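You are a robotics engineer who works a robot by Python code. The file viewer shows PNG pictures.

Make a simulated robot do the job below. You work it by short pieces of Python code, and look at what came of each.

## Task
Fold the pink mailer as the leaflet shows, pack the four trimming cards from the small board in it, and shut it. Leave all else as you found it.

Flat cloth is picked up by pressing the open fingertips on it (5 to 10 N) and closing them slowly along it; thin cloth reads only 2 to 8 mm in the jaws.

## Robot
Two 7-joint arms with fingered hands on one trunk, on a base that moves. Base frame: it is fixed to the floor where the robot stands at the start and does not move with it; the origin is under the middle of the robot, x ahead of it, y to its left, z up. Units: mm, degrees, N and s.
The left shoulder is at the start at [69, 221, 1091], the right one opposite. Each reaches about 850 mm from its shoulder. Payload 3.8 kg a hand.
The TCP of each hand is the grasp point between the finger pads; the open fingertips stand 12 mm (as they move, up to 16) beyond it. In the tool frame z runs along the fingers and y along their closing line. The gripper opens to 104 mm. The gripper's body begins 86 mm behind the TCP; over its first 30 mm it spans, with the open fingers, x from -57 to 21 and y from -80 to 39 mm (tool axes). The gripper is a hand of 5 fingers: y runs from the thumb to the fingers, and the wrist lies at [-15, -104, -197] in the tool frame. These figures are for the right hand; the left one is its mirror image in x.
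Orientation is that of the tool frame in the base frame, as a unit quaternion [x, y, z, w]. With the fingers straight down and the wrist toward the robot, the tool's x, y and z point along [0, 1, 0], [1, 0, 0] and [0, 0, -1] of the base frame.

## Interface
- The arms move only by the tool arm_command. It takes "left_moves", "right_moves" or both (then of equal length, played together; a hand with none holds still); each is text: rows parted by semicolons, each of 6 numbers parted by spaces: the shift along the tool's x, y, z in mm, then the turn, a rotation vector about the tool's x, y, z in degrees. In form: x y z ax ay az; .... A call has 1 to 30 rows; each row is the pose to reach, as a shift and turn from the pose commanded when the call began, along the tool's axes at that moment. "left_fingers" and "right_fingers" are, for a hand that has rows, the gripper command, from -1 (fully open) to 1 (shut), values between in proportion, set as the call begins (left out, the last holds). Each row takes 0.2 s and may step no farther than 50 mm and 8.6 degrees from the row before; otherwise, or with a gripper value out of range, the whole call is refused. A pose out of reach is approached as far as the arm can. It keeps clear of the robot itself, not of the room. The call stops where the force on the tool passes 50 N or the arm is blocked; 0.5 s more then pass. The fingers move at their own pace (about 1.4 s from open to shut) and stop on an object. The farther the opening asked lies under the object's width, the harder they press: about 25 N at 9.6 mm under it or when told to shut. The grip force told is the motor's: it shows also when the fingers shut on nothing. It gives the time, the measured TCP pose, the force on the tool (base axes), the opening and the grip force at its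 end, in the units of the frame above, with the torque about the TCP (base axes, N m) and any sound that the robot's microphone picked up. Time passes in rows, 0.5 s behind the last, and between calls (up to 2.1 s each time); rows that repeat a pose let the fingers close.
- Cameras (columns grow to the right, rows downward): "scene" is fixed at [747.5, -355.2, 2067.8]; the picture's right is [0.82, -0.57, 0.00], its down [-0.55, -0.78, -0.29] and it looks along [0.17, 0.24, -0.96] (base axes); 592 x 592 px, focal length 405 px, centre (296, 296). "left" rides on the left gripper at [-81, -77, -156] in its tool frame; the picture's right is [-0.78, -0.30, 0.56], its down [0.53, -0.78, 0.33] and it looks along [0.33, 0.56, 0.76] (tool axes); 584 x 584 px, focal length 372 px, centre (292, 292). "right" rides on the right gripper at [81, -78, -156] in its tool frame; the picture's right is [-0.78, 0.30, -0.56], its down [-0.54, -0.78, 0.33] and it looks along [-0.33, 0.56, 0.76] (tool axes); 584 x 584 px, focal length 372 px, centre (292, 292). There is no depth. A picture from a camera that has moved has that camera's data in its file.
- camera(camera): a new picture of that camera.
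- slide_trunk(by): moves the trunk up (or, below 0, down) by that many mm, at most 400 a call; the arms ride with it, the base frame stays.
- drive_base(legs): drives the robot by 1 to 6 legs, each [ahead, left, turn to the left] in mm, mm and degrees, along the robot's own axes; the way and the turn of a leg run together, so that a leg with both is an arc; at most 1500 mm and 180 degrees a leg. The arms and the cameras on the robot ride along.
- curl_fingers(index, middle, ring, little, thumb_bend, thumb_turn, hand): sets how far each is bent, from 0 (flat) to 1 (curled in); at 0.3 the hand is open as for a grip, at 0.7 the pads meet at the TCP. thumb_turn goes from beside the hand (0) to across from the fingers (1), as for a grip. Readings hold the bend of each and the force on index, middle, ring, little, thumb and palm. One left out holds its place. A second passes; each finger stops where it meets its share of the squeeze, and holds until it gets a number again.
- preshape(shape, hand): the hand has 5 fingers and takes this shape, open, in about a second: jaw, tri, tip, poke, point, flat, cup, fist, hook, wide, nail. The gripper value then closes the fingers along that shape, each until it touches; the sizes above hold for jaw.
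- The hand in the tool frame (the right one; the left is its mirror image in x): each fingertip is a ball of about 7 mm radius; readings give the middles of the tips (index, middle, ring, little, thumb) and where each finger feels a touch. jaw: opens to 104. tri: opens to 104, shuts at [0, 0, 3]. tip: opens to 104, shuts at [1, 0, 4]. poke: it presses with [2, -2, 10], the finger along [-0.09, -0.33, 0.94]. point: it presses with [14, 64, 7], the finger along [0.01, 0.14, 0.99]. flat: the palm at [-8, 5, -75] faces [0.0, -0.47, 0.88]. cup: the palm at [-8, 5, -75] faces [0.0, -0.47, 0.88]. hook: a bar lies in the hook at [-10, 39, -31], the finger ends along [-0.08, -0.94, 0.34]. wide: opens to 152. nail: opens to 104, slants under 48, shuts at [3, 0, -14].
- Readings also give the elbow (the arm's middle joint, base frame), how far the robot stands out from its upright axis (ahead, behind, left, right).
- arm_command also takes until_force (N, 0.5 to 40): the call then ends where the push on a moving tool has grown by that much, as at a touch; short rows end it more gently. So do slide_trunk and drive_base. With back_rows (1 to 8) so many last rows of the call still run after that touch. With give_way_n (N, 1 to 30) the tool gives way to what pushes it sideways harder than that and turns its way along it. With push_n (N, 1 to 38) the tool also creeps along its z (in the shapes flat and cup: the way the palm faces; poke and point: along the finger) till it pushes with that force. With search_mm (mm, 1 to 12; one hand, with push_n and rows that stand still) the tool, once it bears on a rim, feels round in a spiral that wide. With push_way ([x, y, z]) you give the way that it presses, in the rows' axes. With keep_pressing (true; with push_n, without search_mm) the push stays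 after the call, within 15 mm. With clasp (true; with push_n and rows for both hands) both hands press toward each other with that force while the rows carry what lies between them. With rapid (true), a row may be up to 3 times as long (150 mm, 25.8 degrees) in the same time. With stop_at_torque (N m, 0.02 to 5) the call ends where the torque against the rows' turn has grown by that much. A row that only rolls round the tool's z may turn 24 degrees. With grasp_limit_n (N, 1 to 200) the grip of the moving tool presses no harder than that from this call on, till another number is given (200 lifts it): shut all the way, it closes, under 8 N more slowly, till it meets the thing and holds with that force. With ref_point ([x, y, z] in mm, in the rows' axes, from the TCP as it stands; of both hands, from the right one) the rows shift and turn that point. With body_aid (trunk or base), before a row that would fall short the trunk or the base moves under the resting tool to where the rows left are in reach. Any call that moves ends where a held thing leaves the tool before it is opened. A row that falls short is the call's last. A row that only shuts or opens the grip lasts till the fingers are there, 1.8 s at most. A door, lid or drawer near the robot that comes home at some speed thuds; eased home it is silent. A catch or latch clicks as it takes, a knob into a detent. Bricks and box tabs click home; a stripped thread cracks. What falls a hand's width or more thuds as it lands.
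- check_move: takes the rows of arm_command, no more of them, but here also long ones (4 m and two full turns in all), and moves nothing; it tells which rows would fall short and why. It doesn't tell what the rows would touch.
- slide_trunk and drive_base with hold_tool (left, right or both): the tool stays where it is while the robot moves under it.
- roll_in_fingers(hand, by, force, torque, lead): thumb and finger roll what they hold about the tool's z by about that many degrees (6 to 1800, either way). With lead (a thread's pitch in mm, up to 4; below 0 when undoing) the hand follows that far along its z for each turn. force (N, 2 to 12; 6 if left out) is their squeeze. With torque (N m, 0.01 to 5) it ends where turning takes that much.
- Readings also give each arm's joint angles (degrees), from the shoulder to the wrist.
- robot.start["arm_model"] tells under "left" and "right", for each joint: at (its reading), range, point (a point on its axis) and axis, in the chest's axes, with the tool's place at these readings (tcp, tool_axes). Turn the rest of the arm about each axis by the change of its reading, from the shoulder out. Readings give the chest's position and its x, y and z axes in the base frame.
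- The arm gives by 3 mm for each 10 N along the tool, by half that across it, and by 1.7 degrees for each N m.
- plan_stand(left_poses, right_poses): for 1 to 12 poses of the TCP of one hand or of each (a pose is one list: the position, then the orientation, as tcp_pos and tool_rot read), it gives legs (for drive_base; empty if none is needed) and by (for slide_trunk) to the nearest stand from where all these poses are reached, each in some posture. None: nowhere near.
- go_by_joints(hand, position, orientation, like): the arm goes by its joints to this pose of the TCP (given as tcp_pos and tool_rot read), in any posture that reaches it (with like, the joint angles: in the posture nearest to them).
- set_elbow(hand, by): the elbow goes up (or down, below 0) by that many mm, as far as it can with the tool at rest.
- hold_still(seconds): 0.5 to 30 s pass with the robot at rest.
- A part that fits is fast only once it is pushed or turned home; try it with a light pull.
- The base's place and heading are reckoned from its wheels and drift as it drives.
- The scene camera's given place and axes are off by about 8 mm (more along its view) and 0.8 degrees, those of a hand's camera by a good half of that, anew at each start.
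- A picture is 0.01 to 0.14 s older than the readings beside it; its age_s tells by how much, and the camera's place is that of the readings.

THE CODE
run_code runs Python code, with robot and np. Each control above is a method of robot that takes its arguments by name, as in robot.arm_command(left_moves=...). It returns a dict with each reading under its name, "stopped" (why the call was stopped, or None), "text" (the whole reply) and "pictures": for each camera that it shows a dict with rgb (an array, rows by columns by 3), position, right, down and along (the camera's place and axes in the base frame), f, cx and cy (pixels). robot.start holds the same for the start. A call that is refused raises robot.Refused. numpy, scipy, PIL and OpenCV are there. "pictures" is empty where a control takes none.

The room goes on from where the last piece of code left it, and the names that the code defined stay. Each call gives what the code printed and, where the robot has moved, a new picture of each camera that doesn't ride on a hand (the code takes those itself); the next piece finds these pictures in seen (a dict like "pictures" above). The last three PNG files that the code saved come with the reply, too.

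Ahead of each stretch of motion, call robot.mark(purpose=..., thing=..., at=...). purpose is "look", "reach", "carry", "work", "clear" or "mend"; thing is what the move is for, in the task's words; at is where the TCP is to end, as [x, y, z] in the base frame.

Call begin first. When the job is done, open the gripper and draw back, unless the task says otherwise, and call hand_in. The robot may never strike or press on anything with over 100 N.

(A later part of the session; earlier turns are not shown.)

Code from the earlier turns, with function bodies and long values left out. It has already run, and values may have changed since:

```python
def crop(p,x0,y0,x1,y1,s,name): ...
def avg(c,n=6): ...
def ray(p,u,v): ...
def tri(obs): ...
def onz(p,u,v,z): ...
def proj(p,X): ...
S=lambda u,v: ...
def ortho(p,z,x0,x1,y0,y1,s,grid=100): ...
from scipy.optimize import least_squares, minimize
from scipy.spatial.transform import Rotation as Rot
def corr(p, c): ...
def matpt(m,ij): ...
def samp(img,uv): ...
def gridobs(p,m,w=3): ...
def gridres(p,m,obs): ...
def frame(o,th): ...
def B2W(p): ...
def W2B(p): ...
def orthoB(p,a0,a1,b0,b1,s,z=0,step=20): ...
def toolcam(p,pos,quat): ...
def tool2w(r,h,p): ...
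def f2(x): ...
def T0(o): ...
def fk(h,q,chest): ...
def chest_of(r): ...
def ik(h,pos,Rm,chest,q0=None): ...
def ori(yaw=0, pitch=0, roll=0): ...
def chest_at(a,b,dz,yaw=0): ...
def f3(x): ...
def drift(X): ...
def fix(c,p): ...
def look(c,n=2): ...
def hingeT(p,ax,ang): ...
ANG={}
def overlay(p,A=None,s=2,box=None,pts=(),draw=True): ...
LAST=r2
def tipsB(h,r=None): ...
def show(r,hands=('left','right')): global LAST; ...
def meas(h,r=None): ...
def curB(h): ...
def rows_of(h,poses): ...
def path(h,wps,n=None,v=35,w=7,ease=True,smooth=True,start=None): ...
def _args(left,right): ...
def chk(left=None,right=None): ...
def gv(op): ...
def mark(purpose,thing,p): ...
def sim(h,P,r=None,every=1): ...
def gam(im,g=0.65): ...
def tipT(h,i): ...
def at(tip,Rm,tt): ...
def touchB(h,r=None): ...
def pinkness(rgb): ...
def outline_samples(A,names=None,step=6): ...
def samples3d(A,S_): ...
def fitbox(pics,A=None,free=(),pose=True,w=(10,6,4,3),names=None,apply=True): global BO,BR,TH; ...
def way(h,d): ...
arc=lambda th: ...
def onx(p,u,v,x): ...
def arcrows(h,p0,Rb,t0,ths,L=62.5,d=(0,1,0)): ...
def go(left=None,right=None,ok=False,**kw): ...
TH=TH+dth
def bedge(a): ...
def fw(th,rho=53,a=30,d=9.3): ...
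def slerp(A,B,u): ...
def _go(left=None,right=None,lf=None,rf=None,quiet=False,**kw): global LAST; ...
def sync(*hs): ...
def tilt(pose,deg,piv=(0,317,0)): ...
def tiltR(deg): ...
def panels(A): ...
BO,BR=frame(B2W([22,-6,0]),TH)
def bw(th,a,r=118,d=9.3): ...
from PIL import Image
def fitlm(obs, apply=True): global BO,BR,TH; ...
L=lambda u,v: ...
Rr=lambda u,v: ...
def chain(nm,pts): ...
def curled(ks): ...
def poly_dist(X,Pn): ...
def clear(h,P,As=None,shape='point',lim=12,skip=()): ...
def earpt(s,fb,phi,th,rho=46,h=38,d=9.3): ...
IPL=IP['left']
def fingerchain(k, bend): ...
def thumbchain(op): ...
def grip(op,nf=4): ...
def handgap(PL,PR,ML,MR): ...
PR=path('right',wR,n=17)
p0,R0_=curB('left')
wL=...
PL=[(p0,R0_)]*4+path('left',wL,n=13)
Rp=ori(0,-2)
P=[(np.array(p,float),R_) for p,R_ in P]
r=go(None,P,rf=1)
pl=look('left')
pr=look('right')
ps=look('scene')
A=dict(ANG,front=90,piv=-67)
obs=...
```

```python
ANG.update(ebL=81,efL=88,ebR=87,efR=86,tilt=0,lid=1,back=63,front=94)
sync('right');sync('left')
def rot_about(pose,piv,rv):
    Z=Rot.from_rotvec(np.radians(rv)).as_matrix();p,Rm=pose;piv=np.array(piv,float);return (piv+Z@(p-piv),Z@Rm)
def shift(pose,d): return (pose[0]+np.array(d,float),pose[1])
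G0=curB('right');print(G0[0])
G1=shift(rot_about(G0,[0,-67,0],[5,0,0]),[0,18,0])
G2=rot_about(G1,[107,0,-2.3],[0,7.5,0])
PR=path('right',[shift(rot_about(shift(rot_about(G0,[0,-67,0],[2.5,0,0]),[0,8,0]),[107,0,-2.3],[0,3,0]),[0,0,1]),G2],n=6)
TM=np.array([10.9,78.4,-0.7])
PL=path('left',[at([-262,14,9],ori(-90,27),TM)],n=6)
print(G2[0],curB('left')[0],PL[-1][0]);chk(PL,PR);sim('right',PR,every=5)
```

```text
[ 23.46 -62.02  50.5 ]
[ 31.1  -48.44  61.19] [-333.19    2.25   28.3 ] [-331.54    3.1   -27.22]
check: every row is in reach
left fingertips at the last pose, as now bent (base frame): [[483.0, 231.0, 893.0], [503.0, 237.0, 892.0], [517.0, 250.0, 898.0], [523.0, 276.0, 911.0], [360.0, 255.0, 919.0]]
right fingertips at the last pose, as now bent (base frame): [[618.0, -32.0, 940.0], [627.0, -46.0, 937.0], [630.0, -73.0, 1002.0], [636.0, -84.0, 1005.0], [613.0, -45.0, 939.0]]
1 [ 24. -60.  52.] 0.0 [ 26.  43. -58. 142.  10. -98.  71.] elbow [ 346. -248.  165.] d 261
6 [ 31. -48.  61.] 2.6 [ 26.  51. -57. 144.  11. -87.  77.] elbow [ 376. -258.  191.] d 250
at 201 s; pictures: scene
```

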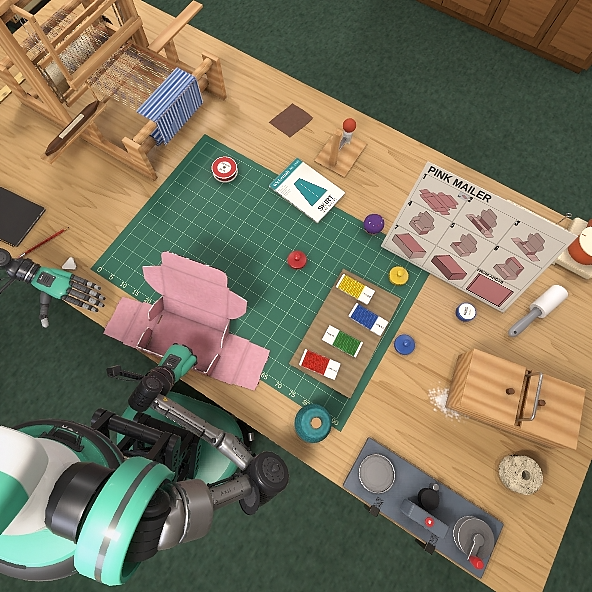

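```python
G1=shift(rot_about(G0,[0,-67,0],[5,0,0]),[0,30,0])
G2=rot_about(G1,[107,0,-2.3],[0,7.5,0])
PR=path('right',[shift(rot_about(shift(rot_about(G0,[0,-67,0],[2.5,0,0]),[0,14,0]),[107,0,-2.3],[0,3,0]),[0,0,1]),G2],n=6)
PL=path('left',[at([-264,25,10],ori(-90,27),TM)],n=6)
t=chk(PL,PR);sim('right',PR,every=5);assert 'every row is in reach' in t
mark('work','tip the mailer to get under the left flap',PR[-1][0])
r=go(PL,PR)
print(tipsB('left').round(1));print(tipsB('right').round(1),touchB('right'))
BO,BR=frame(B2W([0,30,0]),TH)
pl=look('left');pr=look('right');ps=look('scene')
def rolled(ro,piv=107,**kw):
    return dict(ANG,roll=ro,piv=0,lift=piv*np.sin(np.radians(ro)),**kw)
A=rolled(6,front=89,sR=6)
Image.fromarray(np.hstack([overlay(pl,A,s=1.6),overlay(pr,A,s=1.6)])).save('a.png')
Image.fromarray(overlay(ps,A,s=5,box=(20,220,340,440))).save('b.png')
```

```text
check: every row is in reach
left fingertips at the last pose, as now bent (base frame): [[491.0, 239.0, 894.0], [511.0, 244.0, 892.0], [525.0, 258.0, 899.0], [531.0, 284.0, 912.0], [368.0, 263.0, 920.0]]
right fingertips at the last pose, as now bent (base frame): [[628.0, -25.0, 940.0], [637.0, -39.0, 937.0], [640.0, -66.0, 1002.0], [645.0, -77.0, 1005.0], [623.0, -38.0, 939.0]]
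1 [ 24. -58.  52.] 0.0 [ 26.  43. -58. 142.  10. -98.  71.] elbow [ 346. -248.  165.] d 262
6 [ 31. -36.  61.] 0.0 [ 23.  50. -53. 143.  11. -87.  74.] elbow [ 371. -264.  182.] d 257
t 202.7 stopped: None
  > left joints allow a turn about the tool's z of: [90.0, -70.0]
  > right joints allow a turn about the tool's z of: [30.0, -260.0]
  > right_touch: [[8.1, 0.7, 4.0], [-9.9, -1.4, 2.3], -, -, [-0.5, -3.0, 1.8]]
 left: tcp [-331.6   14.4  -27.6] ypr [-90.3  27.2  -0.2] F [ 0.3  0.1 -0.3] open 114.4 ff [0.0, 0.0, 0.1, 0.0, 0.0, 0.1] elbow [-489. -288.  181.] q [  19.   48.  -21.   72.  116.  -86. -100.]
 right: tcp [ 31.7 -36.   59.3] ypr [-1.7  2.6  7.3] F [-0.4  0.4 -0.1] open 0.0 ff [11.1, 9.9, 0.1, 0.0, 21.1, 0.0] elbow [ 372. -264.  180.] q [ 23.  50. -53. 142.  11. -87.  73.]
[[-268.4    6.6   10.5]
 [-262.1   24.9    8.8]
 [-263.8   43.    15.4]
 [-282.2   64.5   29.4]
 [-357.9  -81.5   38.9]]
[[ 23.6 -30.8  55.4]
 [ 41.3 -31.9  55.5]
 [ 64.8 -43.8 121.7]
 [ 76.8 -45.7 124.9]
 [ 31.8 -42.3  56.8]] [[23.2, -34.9, 56.4], [41.2, -37.5, 55.7], None, None, [31.9, -38.9, 57.3]]
at 203 s; pictures: scene, a.png, b.png
```

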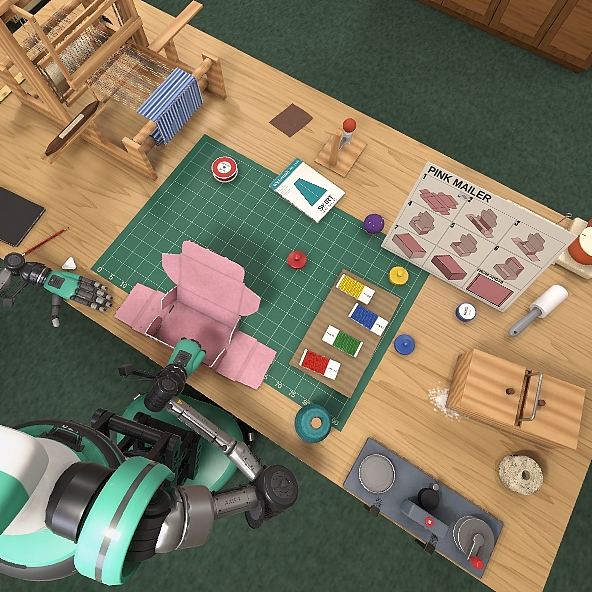

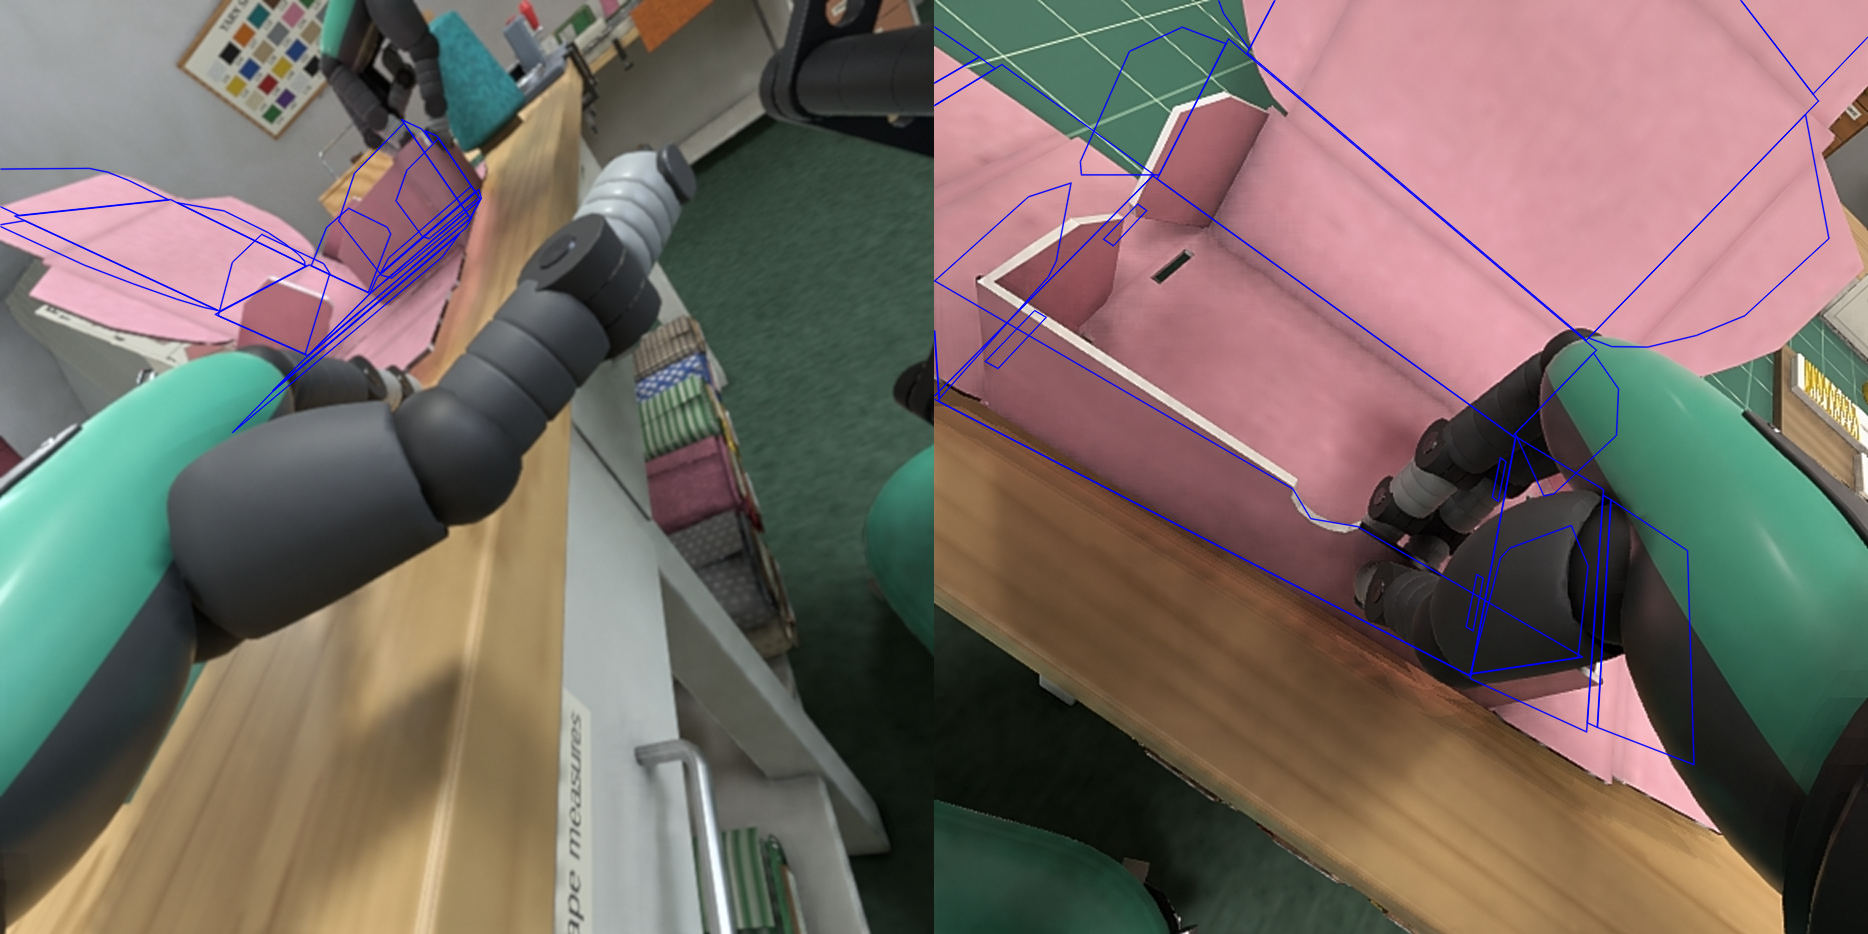

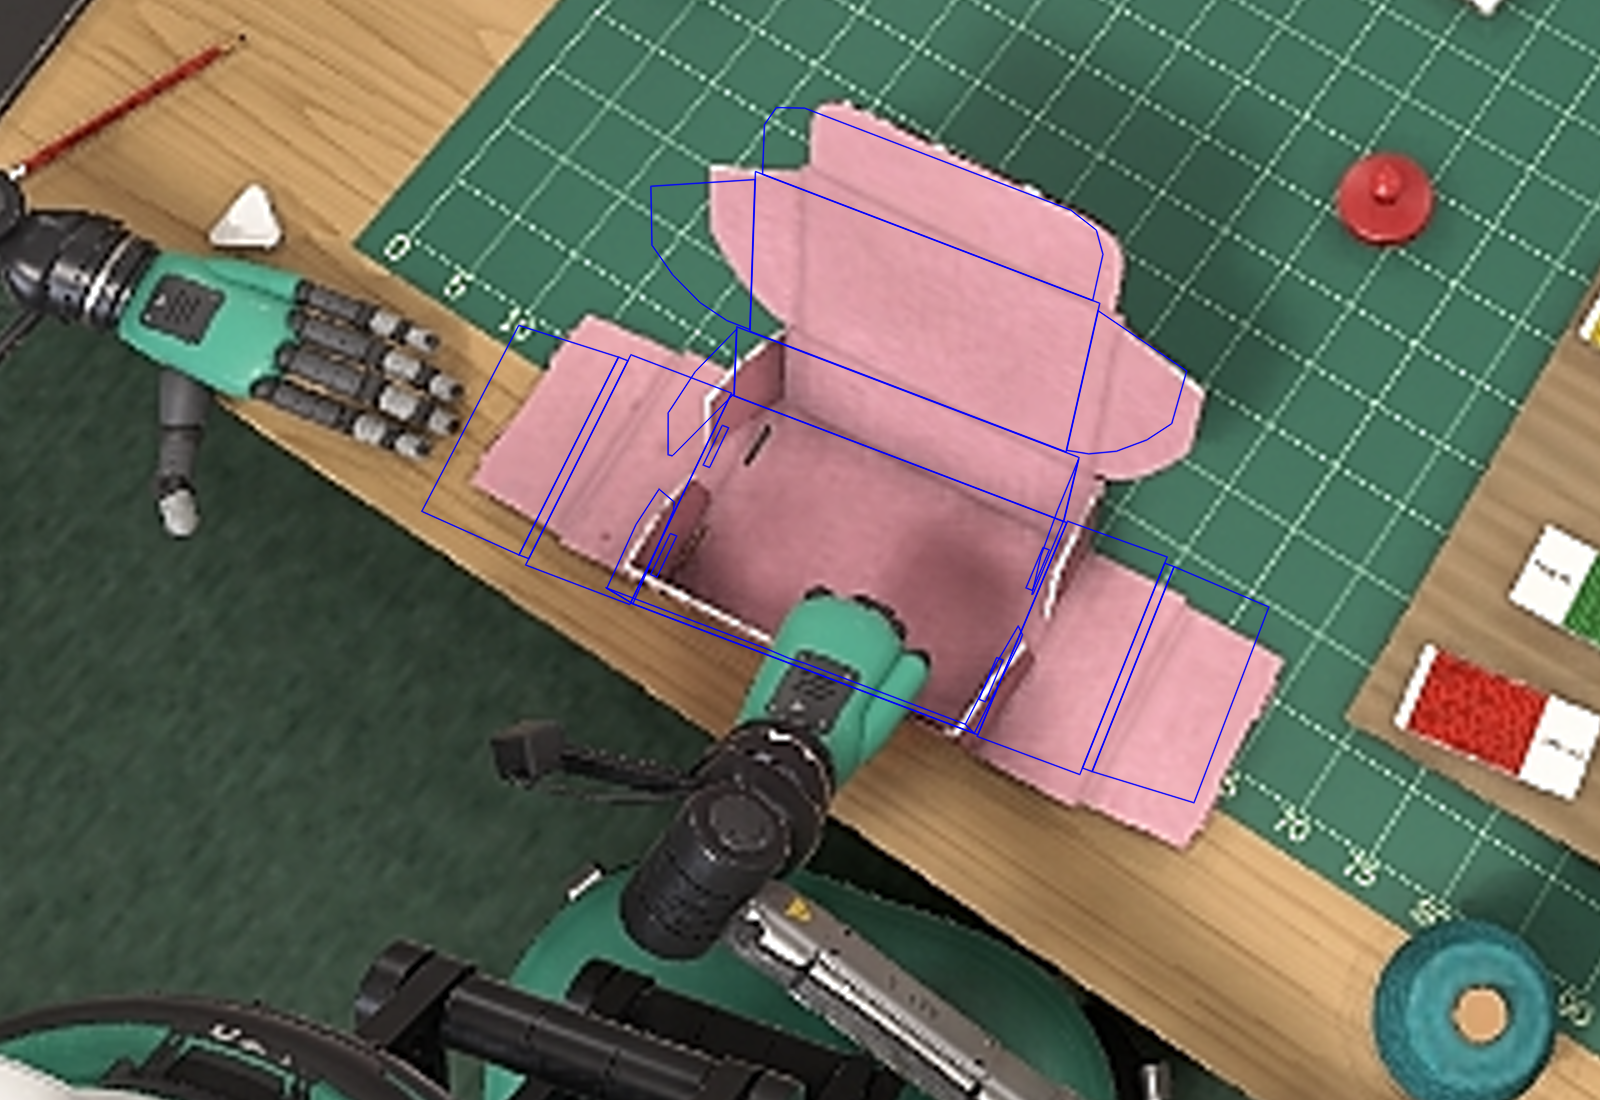

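```python
def lmpt(O,k):
    if isinstance(k,tuple) and isinstance(k[0],str): return O[k[0]][k[1]] if k[1] is not None else O[k[0]].mean(0)
def fitlm2(obs,A,free,apply=True,prior=0.05):
    global BO,BR,TH
    A=dict(A);x0=np.r_[0,0,0,[A.get(k,0) for k in free]].astype(float)
    def res(x):
        o,Rm=frame(B2W([x[0],x[1],0]),TH+x[2]);O=panels(dict(A,**dict(zip(free,x[3:]))));out=[]
        for p,uv,k in obs:
            W=o+Rm@lmpt(O,k);d=(W-p['position'])@p['along']
            out+=list((proj(p,W)[0]-np.array(uv))*d/p['f']*(0.5 if p['f']>400 else 1))
        return np.r_[out,(x[3:]-x0[3:])*prior]
    s=least_squares(res,x0,loss='soft_l1');x=s.x
    print('lm',x[:3].round(1),dict(zip(free,x[3:].round(1).tolist())),'res mm',s.fun[:2*len(obs)].reshape(-1,2).round(1).tolist())
    A.update(dict(zip(free,x[3:].tolist())))
    if apply:
        o=B2W([x[0],x[1],0]);TH=TH+x[2];BO,BR=frame(o,TH);ANG.update(A)
    return A
Image.fromarray(np.hstack([overlay(pl,s=4,box=(150,50,380,290),draw=False),overlay(pr,s=4,box=(0,30,230,270),draw=False)])).save('a.png')
```

```text
at 203 s; pictures: a.png
```

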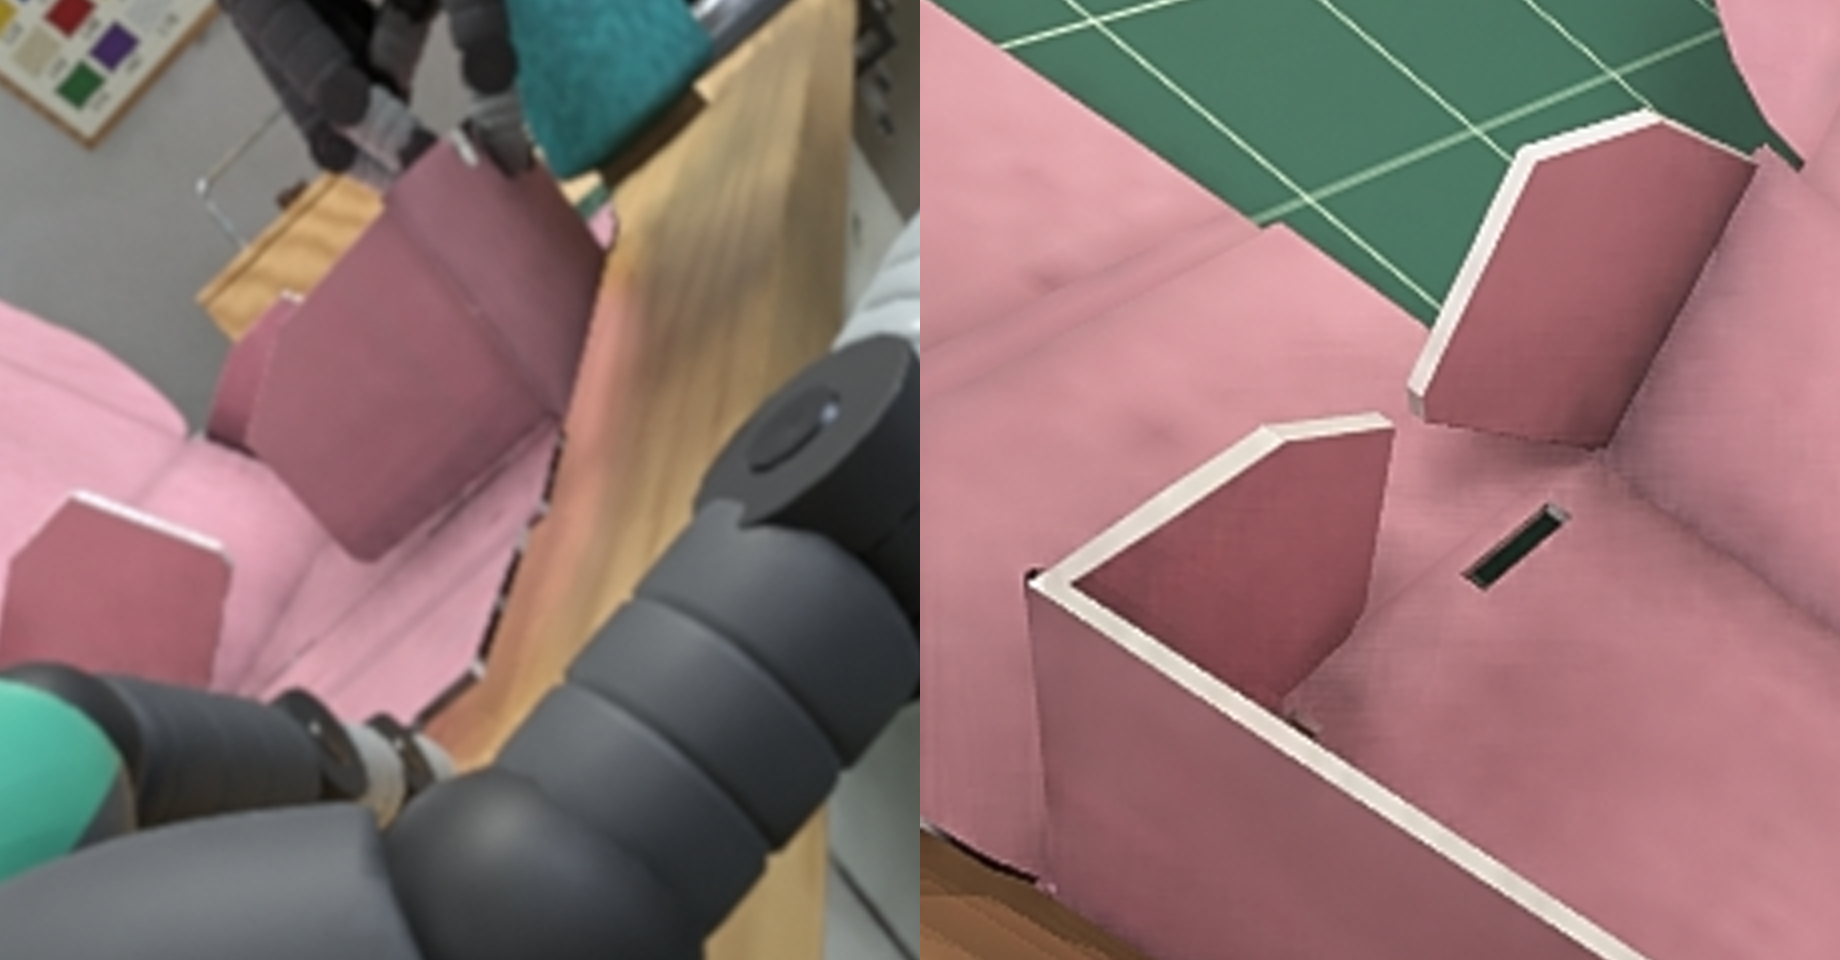

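```python
S5=lambda u,v:(20+u/5,220+v/5);L4=lambda u,v:(150+u/4,50+v/4);R4=lambda u,v:((u-920)/4,30+v/4)
obs=[(ps,S5(472,483),('iL',1)),(ps,S5(588,316),('iL',2)),(ps,S5(1285,660),('iR',2)),(ps,S5(1184,848),('iR',1)),(ps,S5(758,445),('slotLR',None)),
 (pr,R4(1517,546),('slotLR',None)),(pr,R4(1281,223),('sL',2)),(pr,R4(1603,452),('base',3)),(pr,R4(1055,892),('base',0)),(pr,R4(1068,580),('front',6)),
 (pl,L4(478,661),('iL',1)),(pl,L4(547,507),('sL',1)),(pl,L4(563,422),('base',0))]
print('tri corner',W2B(tri([(pl,*L4(478,661)),(ps,*S5(472,483))])[0] if isinstance(tri([(pl,*L4(478,661)),(ps,*S5(472,483))]),tuple) else tri([(pl,*L4(478,661)),(ps,*S5(472,483))])))
A=fitlm2(obs,dict(ANG,roll=3,tilt=0,lift=6,piv=0,front=89,sR=3,sL=0),('roll','tilt','lift','front','sR','sL'))
O=panels(ANG);print('iL',O['iL'].round(1),'base',O['base'].round(1),TH);print(tipsB('left').round(1),touchB('right'))
Image.fromarray(np.hstack([overlay(pl,s=1.6),overlay(pr,s=1.6)])).save('a.png')
Image.fromarray(overlay(ps,s=5,box=(20,220,340,440))).save('b.png')
```

```text
tri corner [-230.79  -33.2    10.21]
lm [14.3  0.1 -6.5] {'roll': 1.5, 'tilt': 3.6, 'lift': 1.6, 'front': 89.2, 'sR': 4.9, 'sL': -0.8} res mm [[0.7, 0.2], [1.0, -0.0], [-0.3, -0.1], [0.6, -0.0], [0.9, 0.9], [0.2, -0.0], [0.7, 0.0], [-2.9, -0.6], [-0.4, -1.0], [-0.0, -0.0], [0.1, -0.1], [-0.1, -0.4], [1.0, 0.2]]
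iL [[-176.8  -63.9    9.4]
 [-238.3  -60.5    9.9]
 [-238.6   60.3    2.3]
 [-177.1   63.8    1.3]] base [[-106.8  -66.9    8.7]
 [ 107.1  -66.9    2.9]
 [ 106.8   66.9   -5.5]
 [-107.1   66.9    0.3]] 28.18021468095794
[[-278.2  -55.4   10.5]
 [-274.   -36.5    8.8]
 [-277.8  -18.7   15.4]
 [-298.5    0.6   29.4]
 [-357.1 -153.1   38.9]] [[16.3, -63.5, 56.4], [34.4, -64.1, 55.7], None, None, [25.3, -66.5, 57.3]]
at 203 s; pictures: a.png, b.png
```

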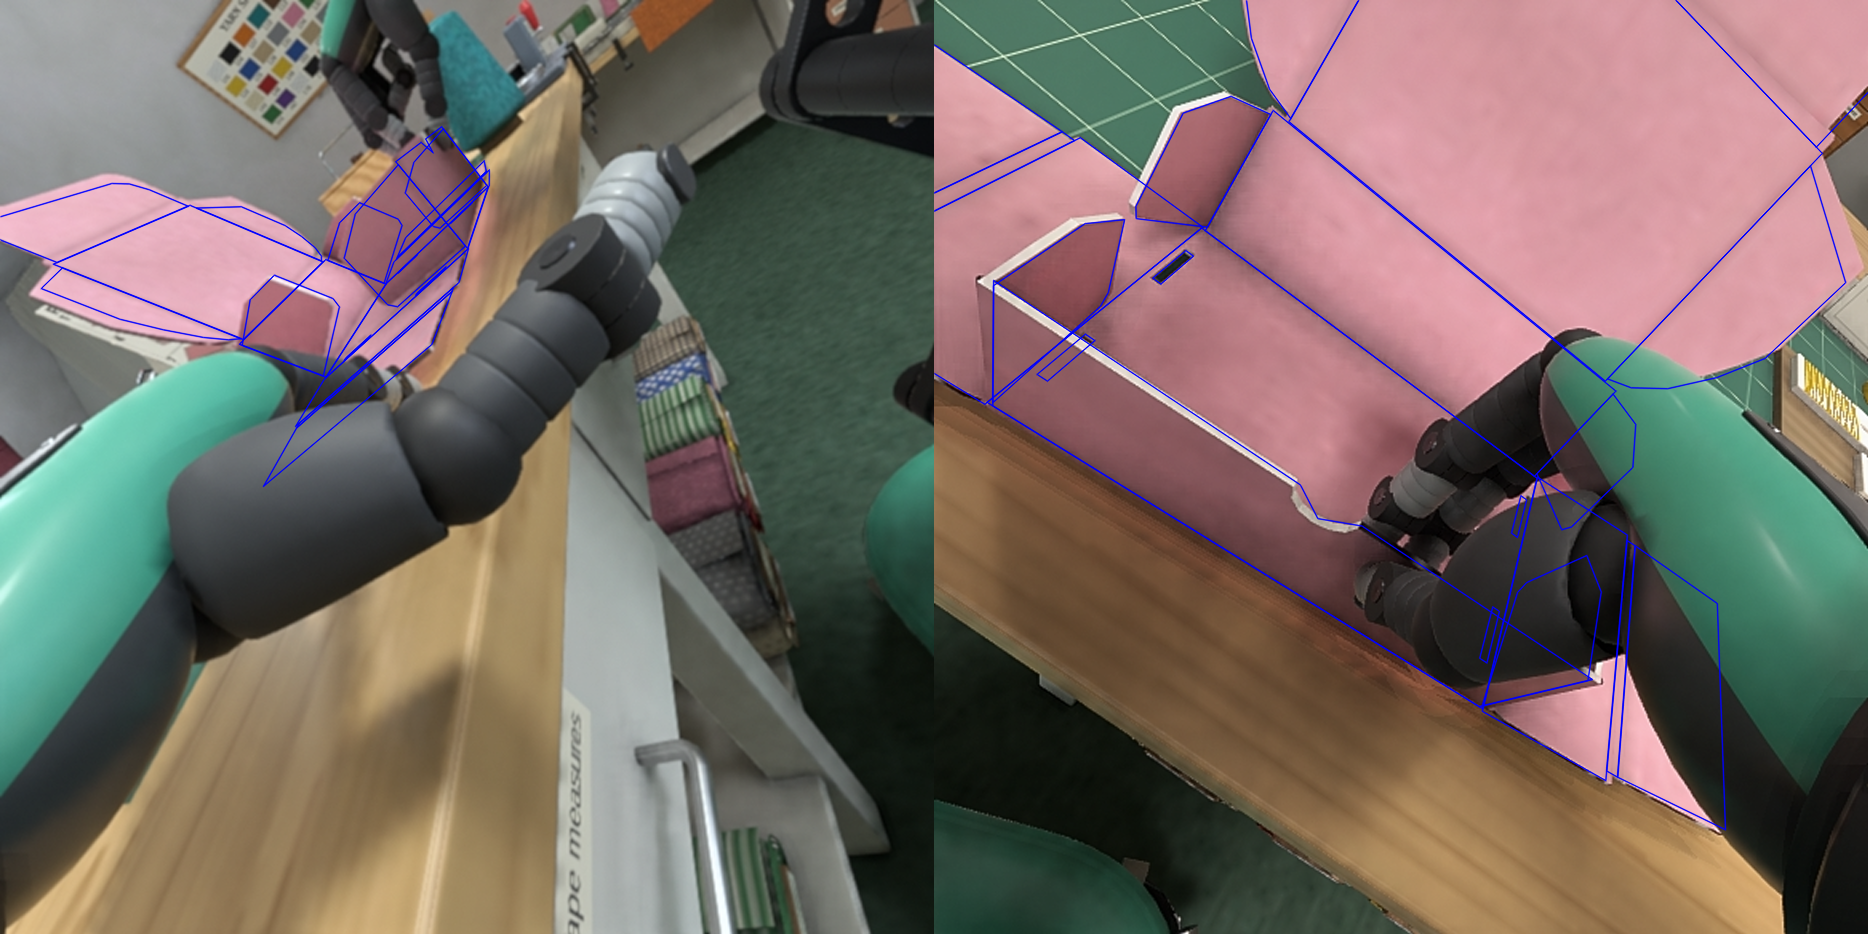

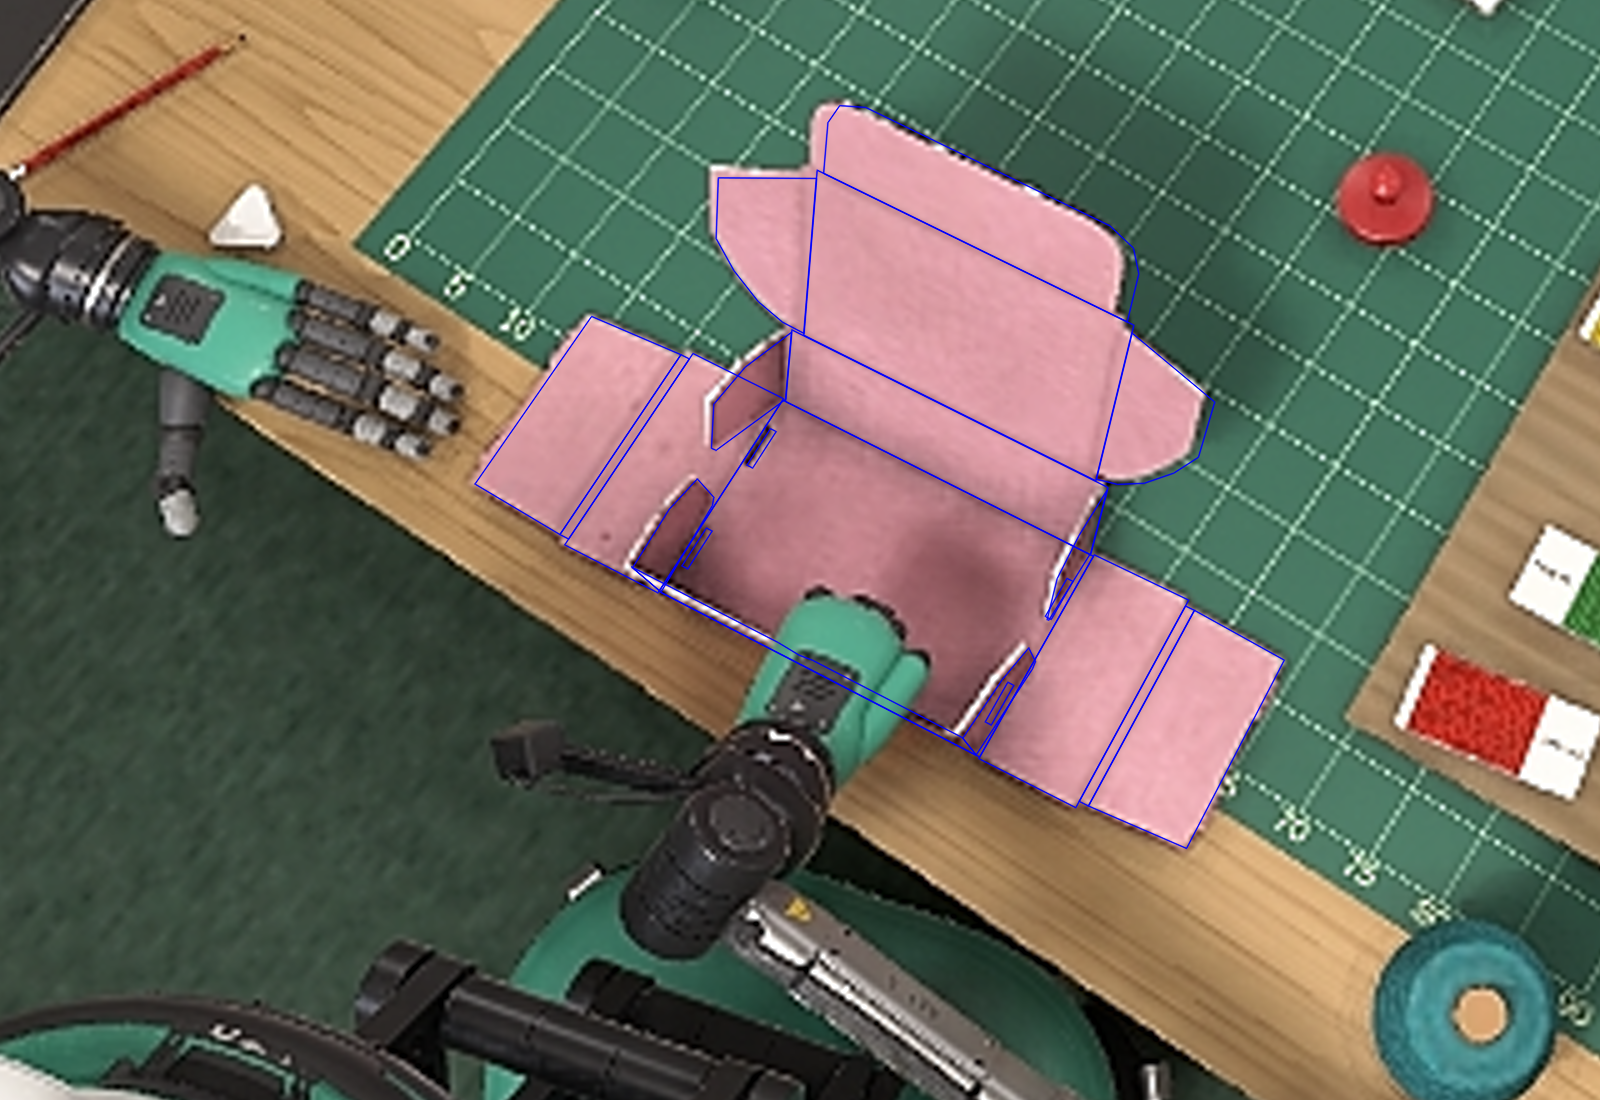

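```python
sync('left','right')
G2=curB('right');print(G2[0])
PR=path('right',[rot_about(G2,[0,69,-2.3],[-7,0,0]),rot_about(G2,[0,69,-2.3],[-14.5,0,0])],n=5)
RL=ori(-80,27,0)@Rot.from_euler('y',0,degrees=True).as_matrix()
for ro in (-8,8):
    Rt=Rot.from_rotvec(np.radians(ro)*(ori(-80,0)@[0,1,0])).as_matrix()@ori(-80,27)
    p,_=at([-226,-32,6],Rt,TM);print(ro,(p+np.array(LAST['left_fingertips'])@Rt.T).round(0).tolist())
```

```text
[ 24.83 -63.65  59.3 ]
-8 [[-229.0, -51.0, 10.0], [-226.0, -32.0, 6.0], [-231.0, -14.0, 10.0], [-253.0, 6.0, 21.0], [-302.0, -149.0, 51.0]]
8 [[-229.0, -51.0, 5.0], [-226.0, -32.0, 6.0], [-231.0, -16.0, 15.0], [-252.0, 0.0, 32.0], [-300.0, -157.0, 21.0]]
at 203 s; pictures: none, as the robot has not moved
```

```python
def ori2(yaw,pitch,roll): return Rot.from_rotvec(np.radians(roll)*(Rot.from_euler('z',yaw,degrees=True).apply([0,1,0]))).as_matrix()@ori(yaw,pitch)
RL=ori2(-77,27,-6)
PL=path('left',[at([-253,-35,6.5],RL,TM)],n=5)
t=chk(PL,PR);assert 'every row is in reach' in t
mark('work','tip the mailer to get under the left flap',PR[-1][0])
r=go(PL,PR)
print(tipsB('left').round(1));print(touchB('right'))
pl=look('left');pr=look('right');ps=look('scene')
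A=dict(ANG,tilt=18,piv=68,lift=0,roll=0,sL=0,sR=0)
Image.fromarray(np.hstack([overlay(pl,A,s=1.6),overlay(pr,A,s=1.6)])).save('a.png')
Image.fromarray(overlay(ps,A,s=5,box=(20,220,340,440))).save('b.png')
```

```text
check: every row is in reach
left fingertips at the last pose, as now bent (base frame): [[504.0, 219.0, 893.0], [522.0, 227.0, 890.0], [535.0, 242.0, 894.0], [539.0, 270.0, 905.0], [381.0, 230.0, 931.0]]
right fingertips at the last pose, as now bent (base frame): [[645.0, -15.0, 969.0], [653.0, -31.0, 968.0], [672.0, -49.0, 1034.0], [677.0, -60.0, 1037.0], [639.0, -28.0, 972.0]]
t 204.2 stopped: None
  > left joints allow a turn about the tool's z of: [100.0, -60.0]
  > right joints allow a turn about the tool's z of: [90.0, -240.0]
  > right_touch: [[9.4, 1.2, 3.2], [-9.7, 0.2, 2.8], -, -, [-0.8, -2.4, 2.0]]
 left: tcp [-318.9  -64.2  -28. ] ypr [-73.7  26.5  -6.8] F [ 0.1 -0.4  0.3] open 114.6 ff [0.0, 0.0, 0.0, 0.0, 0.0, 0.0] elbow [-467. -394.  186.] q [ 13.  51. -21.  81. 118. -78. -90.]
 right: tcp [ 26.1 -44.   89.7] ypr [  5.  -11.8   9. ] F [-0.3 -0.2 -0.7] open 0.0 ff [11.3, 10.4, 0.1, 0.1, 21.8, 0.0] elbow [ 365. -214.  184.] q [ 32.  44. -43. 134.  37. -96.  67.]
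[[-256.2  -53.    10.2]
 [-254.4  -34.     6.5]
 [-260.4  -16.2   11.2]
 [-283.6    1.7   23.1]
 [-323.2 -157.2   48.1]]
[[16.2, -44.0, 87.8], [35.2, -43.9, 85.5], None, None, [26.8, -46.7, 88.1]]
at 204 s; pictures: scene, a.png, b.png
```

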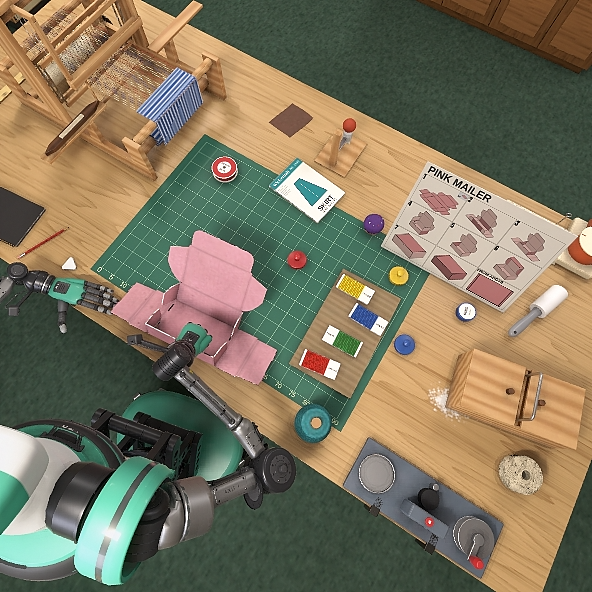

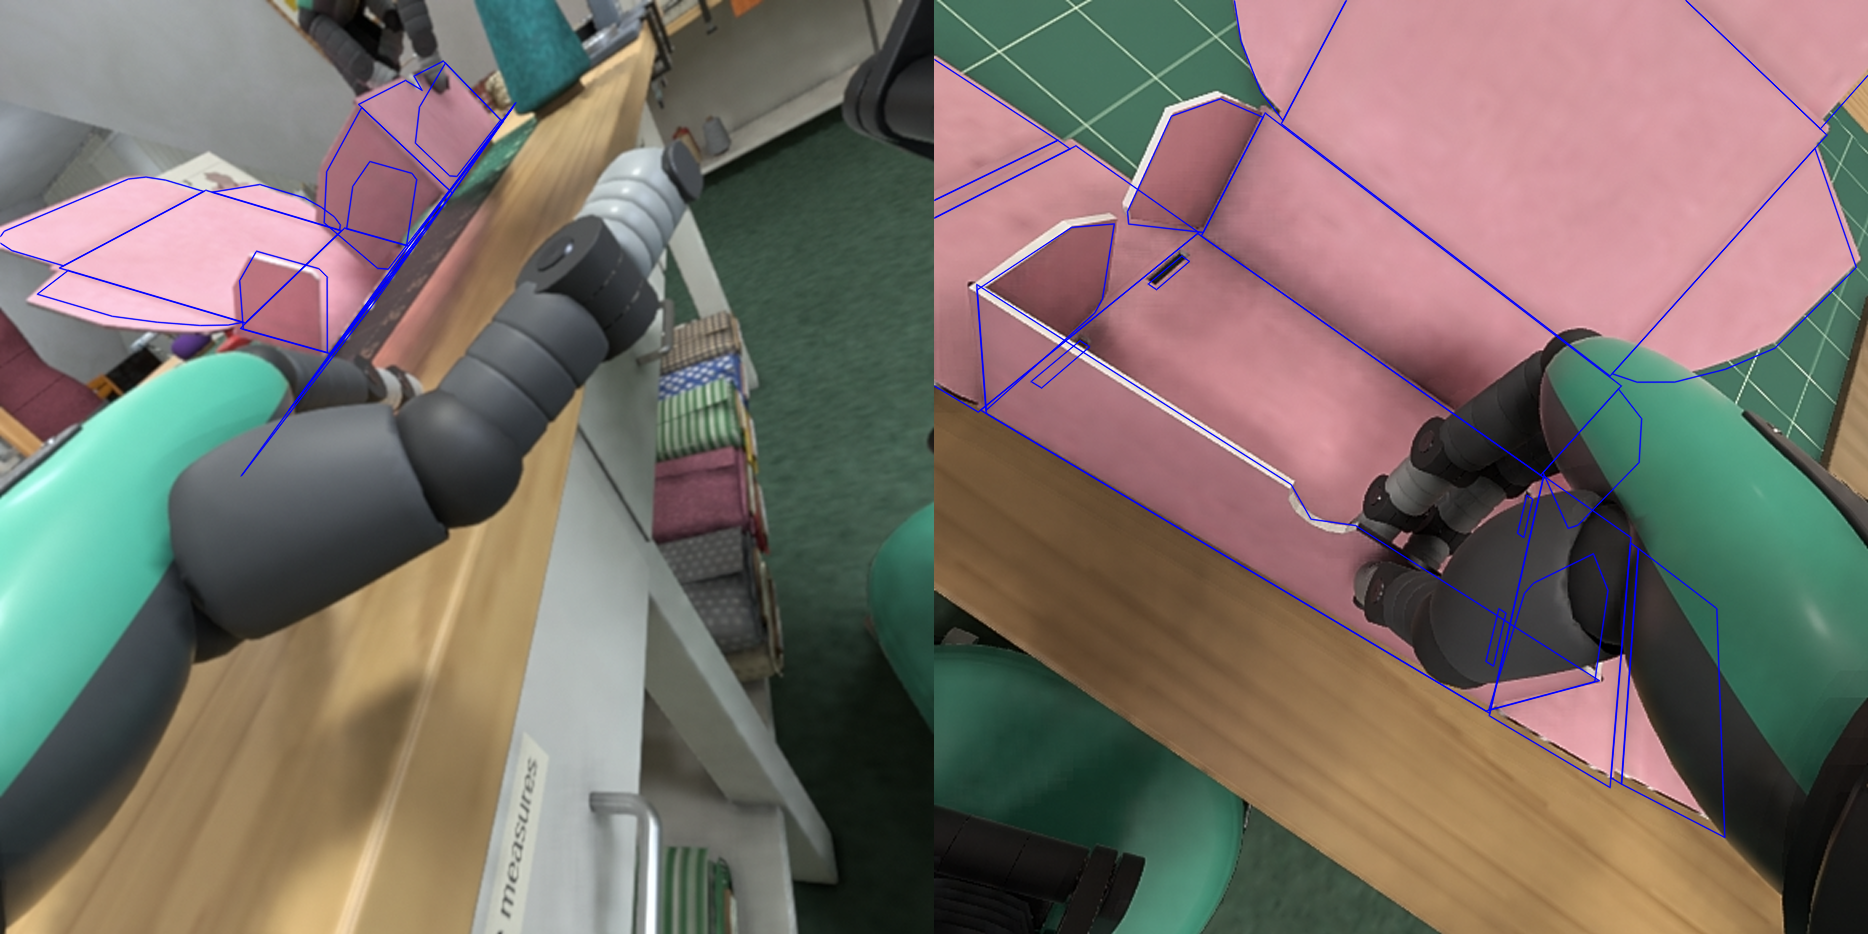

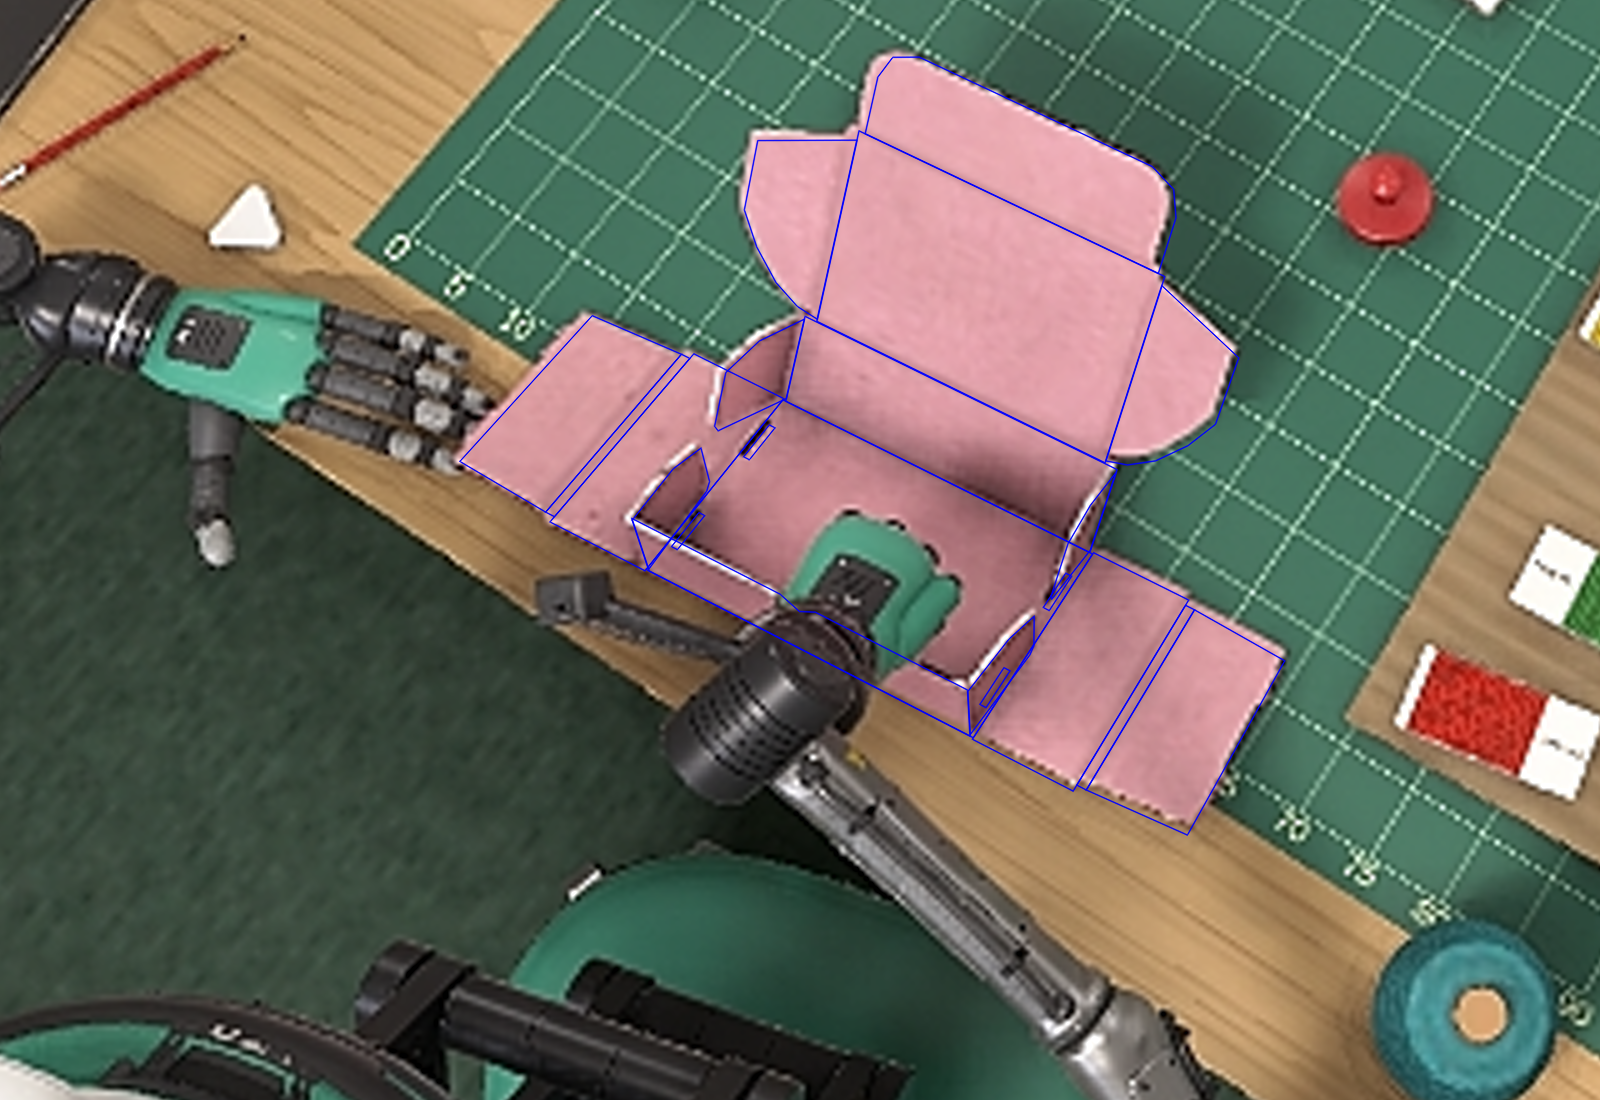

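```python
sync('left','right')
RL=curB('left')[1]
G3=curB('right')
PL=path('left',[at([-226,-32,6.5],RL,TM)],n=3,ease=False)
mark('reach','left side flap',PL[-1][0])
PL+=path('left',[at([-225,-31,12],RL,TM),at([-224,-30,19],ori2(-77,27,-4),TM)],n=6,start=PL[-1])
PR=[G3]*3+path('right',[rot_about(G3,[0,69,-2.3],[9,0,0]),rot_about(G3,[0,69,-2.3],[18,0,0])],n=6)
t=chk(PL,PR);assert 'every row is in reach' in t
r=go(PL,PR)
mark('work','hold the mailer down',PR[-1][0])
r=go(None,[curB('right')]*5,push_n=18,push_way=way('right',[0,0,-1]),keep_pressing=True);show(r)
print(tipsB('left').round(1),touchB('left'));print(touchB('right'))
pl=look('left');pr=look('right');ps=look('scene')
ANG.update(tilt=0,piv=68,lift=0,roll=0,sL=15,sR=0)
Image.fromarray(np.hstack([overlay(pl,s=1.6),overlay(pr,s=1.6)])).save('a.png')
Image.fromarray(overlay(ps,s=5,box=(20,220,340,440))).save('b.png')
```

```text
check: every row is in reach
left fingertips at the last pose, as now bent (base frame): [[522.0, 194.0, 905.0], [540.0, 202.0, 903.0], [552.0, 217.0, 908.0], [556.0, 244.0, 919.0], [397.0, 204.0, 939.0]]
right fingertips at the last pose, as now bent (base frame): [[625.0, -25.0, 931.0], [634.0, -41.0, 930.0], [635.0, -70.0, 994.0], [639.0, -81.0, 998.0], [620.0, -38.0, 931.0]]
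t 206.7 stopped: None
  > left joints allow a turn about the tool's z of: [110.0, -50.0]
  > right joints allow a turn about the tool's z of: [50.0, -270.0]
  > left_touch: [-, [10.6, 79.4, -34.6], -, -, -]
  > right_touch: [[9.0, 1.0, 4.1], [-7.9, 0.6, 3.1], -, -, [0.2, -3.5, 2.2]]
 left: tcp [-288.4  -59.3  -16.8] ypr [-74.9  26.9  -4.4] F [ 0.3  0.2 -0.5] open 114.2 ff [0.1, 0.7, 0.0, 0.1, 0.0, 0.0] elbow [-465. -395.  184.] q [ 11.  50. -21.  87. 116. -73. -88.]
 right: tcp [ 25.2 -67.5  51.6] ypr [4.7 6.6 7.5] F [ 0. -1.  3.] open 0.0 ff [11.6, 10.1, 0.0, 0.0, 21.6, 0.0] elbow [ 394. -261.  184.] q [ 21.  51. -56. 143.   3. -84.  76.]
t 208.2 stopped: None
  > right joints allow a turn about the tool's z of: [40.0, -270.0]
  > left_mean force: [0.06, 0.65, -0.47]
  > left_touch: [-, [4.4, 84.7, -35.5], -, -, -]
  > right_mean force: [-1.11, -1.2, 13.49]
  > right_touch: [[4.7, 2.0, 1.7], [-6.6, 0.8, 2.5], -, -, [0.1, -2.1, 1.6]]
 right: tcp [ 23.9 -66.4  48.9] ypr [4.8 6.9 7.7] F [ 1.4 -2.8 18.3] open 0.0 ff [10.7, 16.2, 0.0, 0.0, 25.8, 0.1] elbow [ 394. -263.  182.] q [ 20.  51. -56. 143.   2. -83.  76.]
t 208.2 stopped: None
  > right joints allow a turn about the tool's z of: [40.0, -270.0]
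  > left_mean force: [0.06, 0.65, -0.47]
  > left_touch: [-, [4.4, 84.7, -35.5], -, -, -]
  > right_mean force: [-1.11, -1.2, 13.49]
  > right_touch: [[4.7, 2.0, 1.7], [-6.6, 0.8, 2.5], -, -, [0.1, -2.1, 1.6]]
 left: tcp [-288.7  -59.8  -15.6] ypr [-74.8  27.   -4.3] F [-0.5  1.3 -0.7] open 115.3 ff [0.0, 1.1, 0.1, 0.0, 0.0, 0.0] elbow [-465. -395.  184.] q [ 11.  50. -21.  87. 116. -73. -88.]
 right: tcp [ 23.9 -66.4  48.9] ypr [4.8 6.9 7.7] F [ 1.4 -2.8 18.3] open 0.0 ff [10.7, 16.2, 0.0, 0.0, 25.8, 0.1] elbow [ 394. -263.  182.] q [ 20.  51. -56. 143.   2. -83.  76.]
[[-225.9  -50.1   22.8]
 [-221.3  -34.5   24.1]
 [-230.1  -13.3   25.3]
 [-253.3    4.    38. ]
 [-293.5 -155.6   57. ]] [None, [-233.1, -37.4, 54.1], None, None, None]
[[18.9, -64.7, 48.1], [30.0, -64.7, 45.7], None, None, [23.8, -68.4, 47.1]]
at 208 s; pictures: scene, a.png, b.png
```

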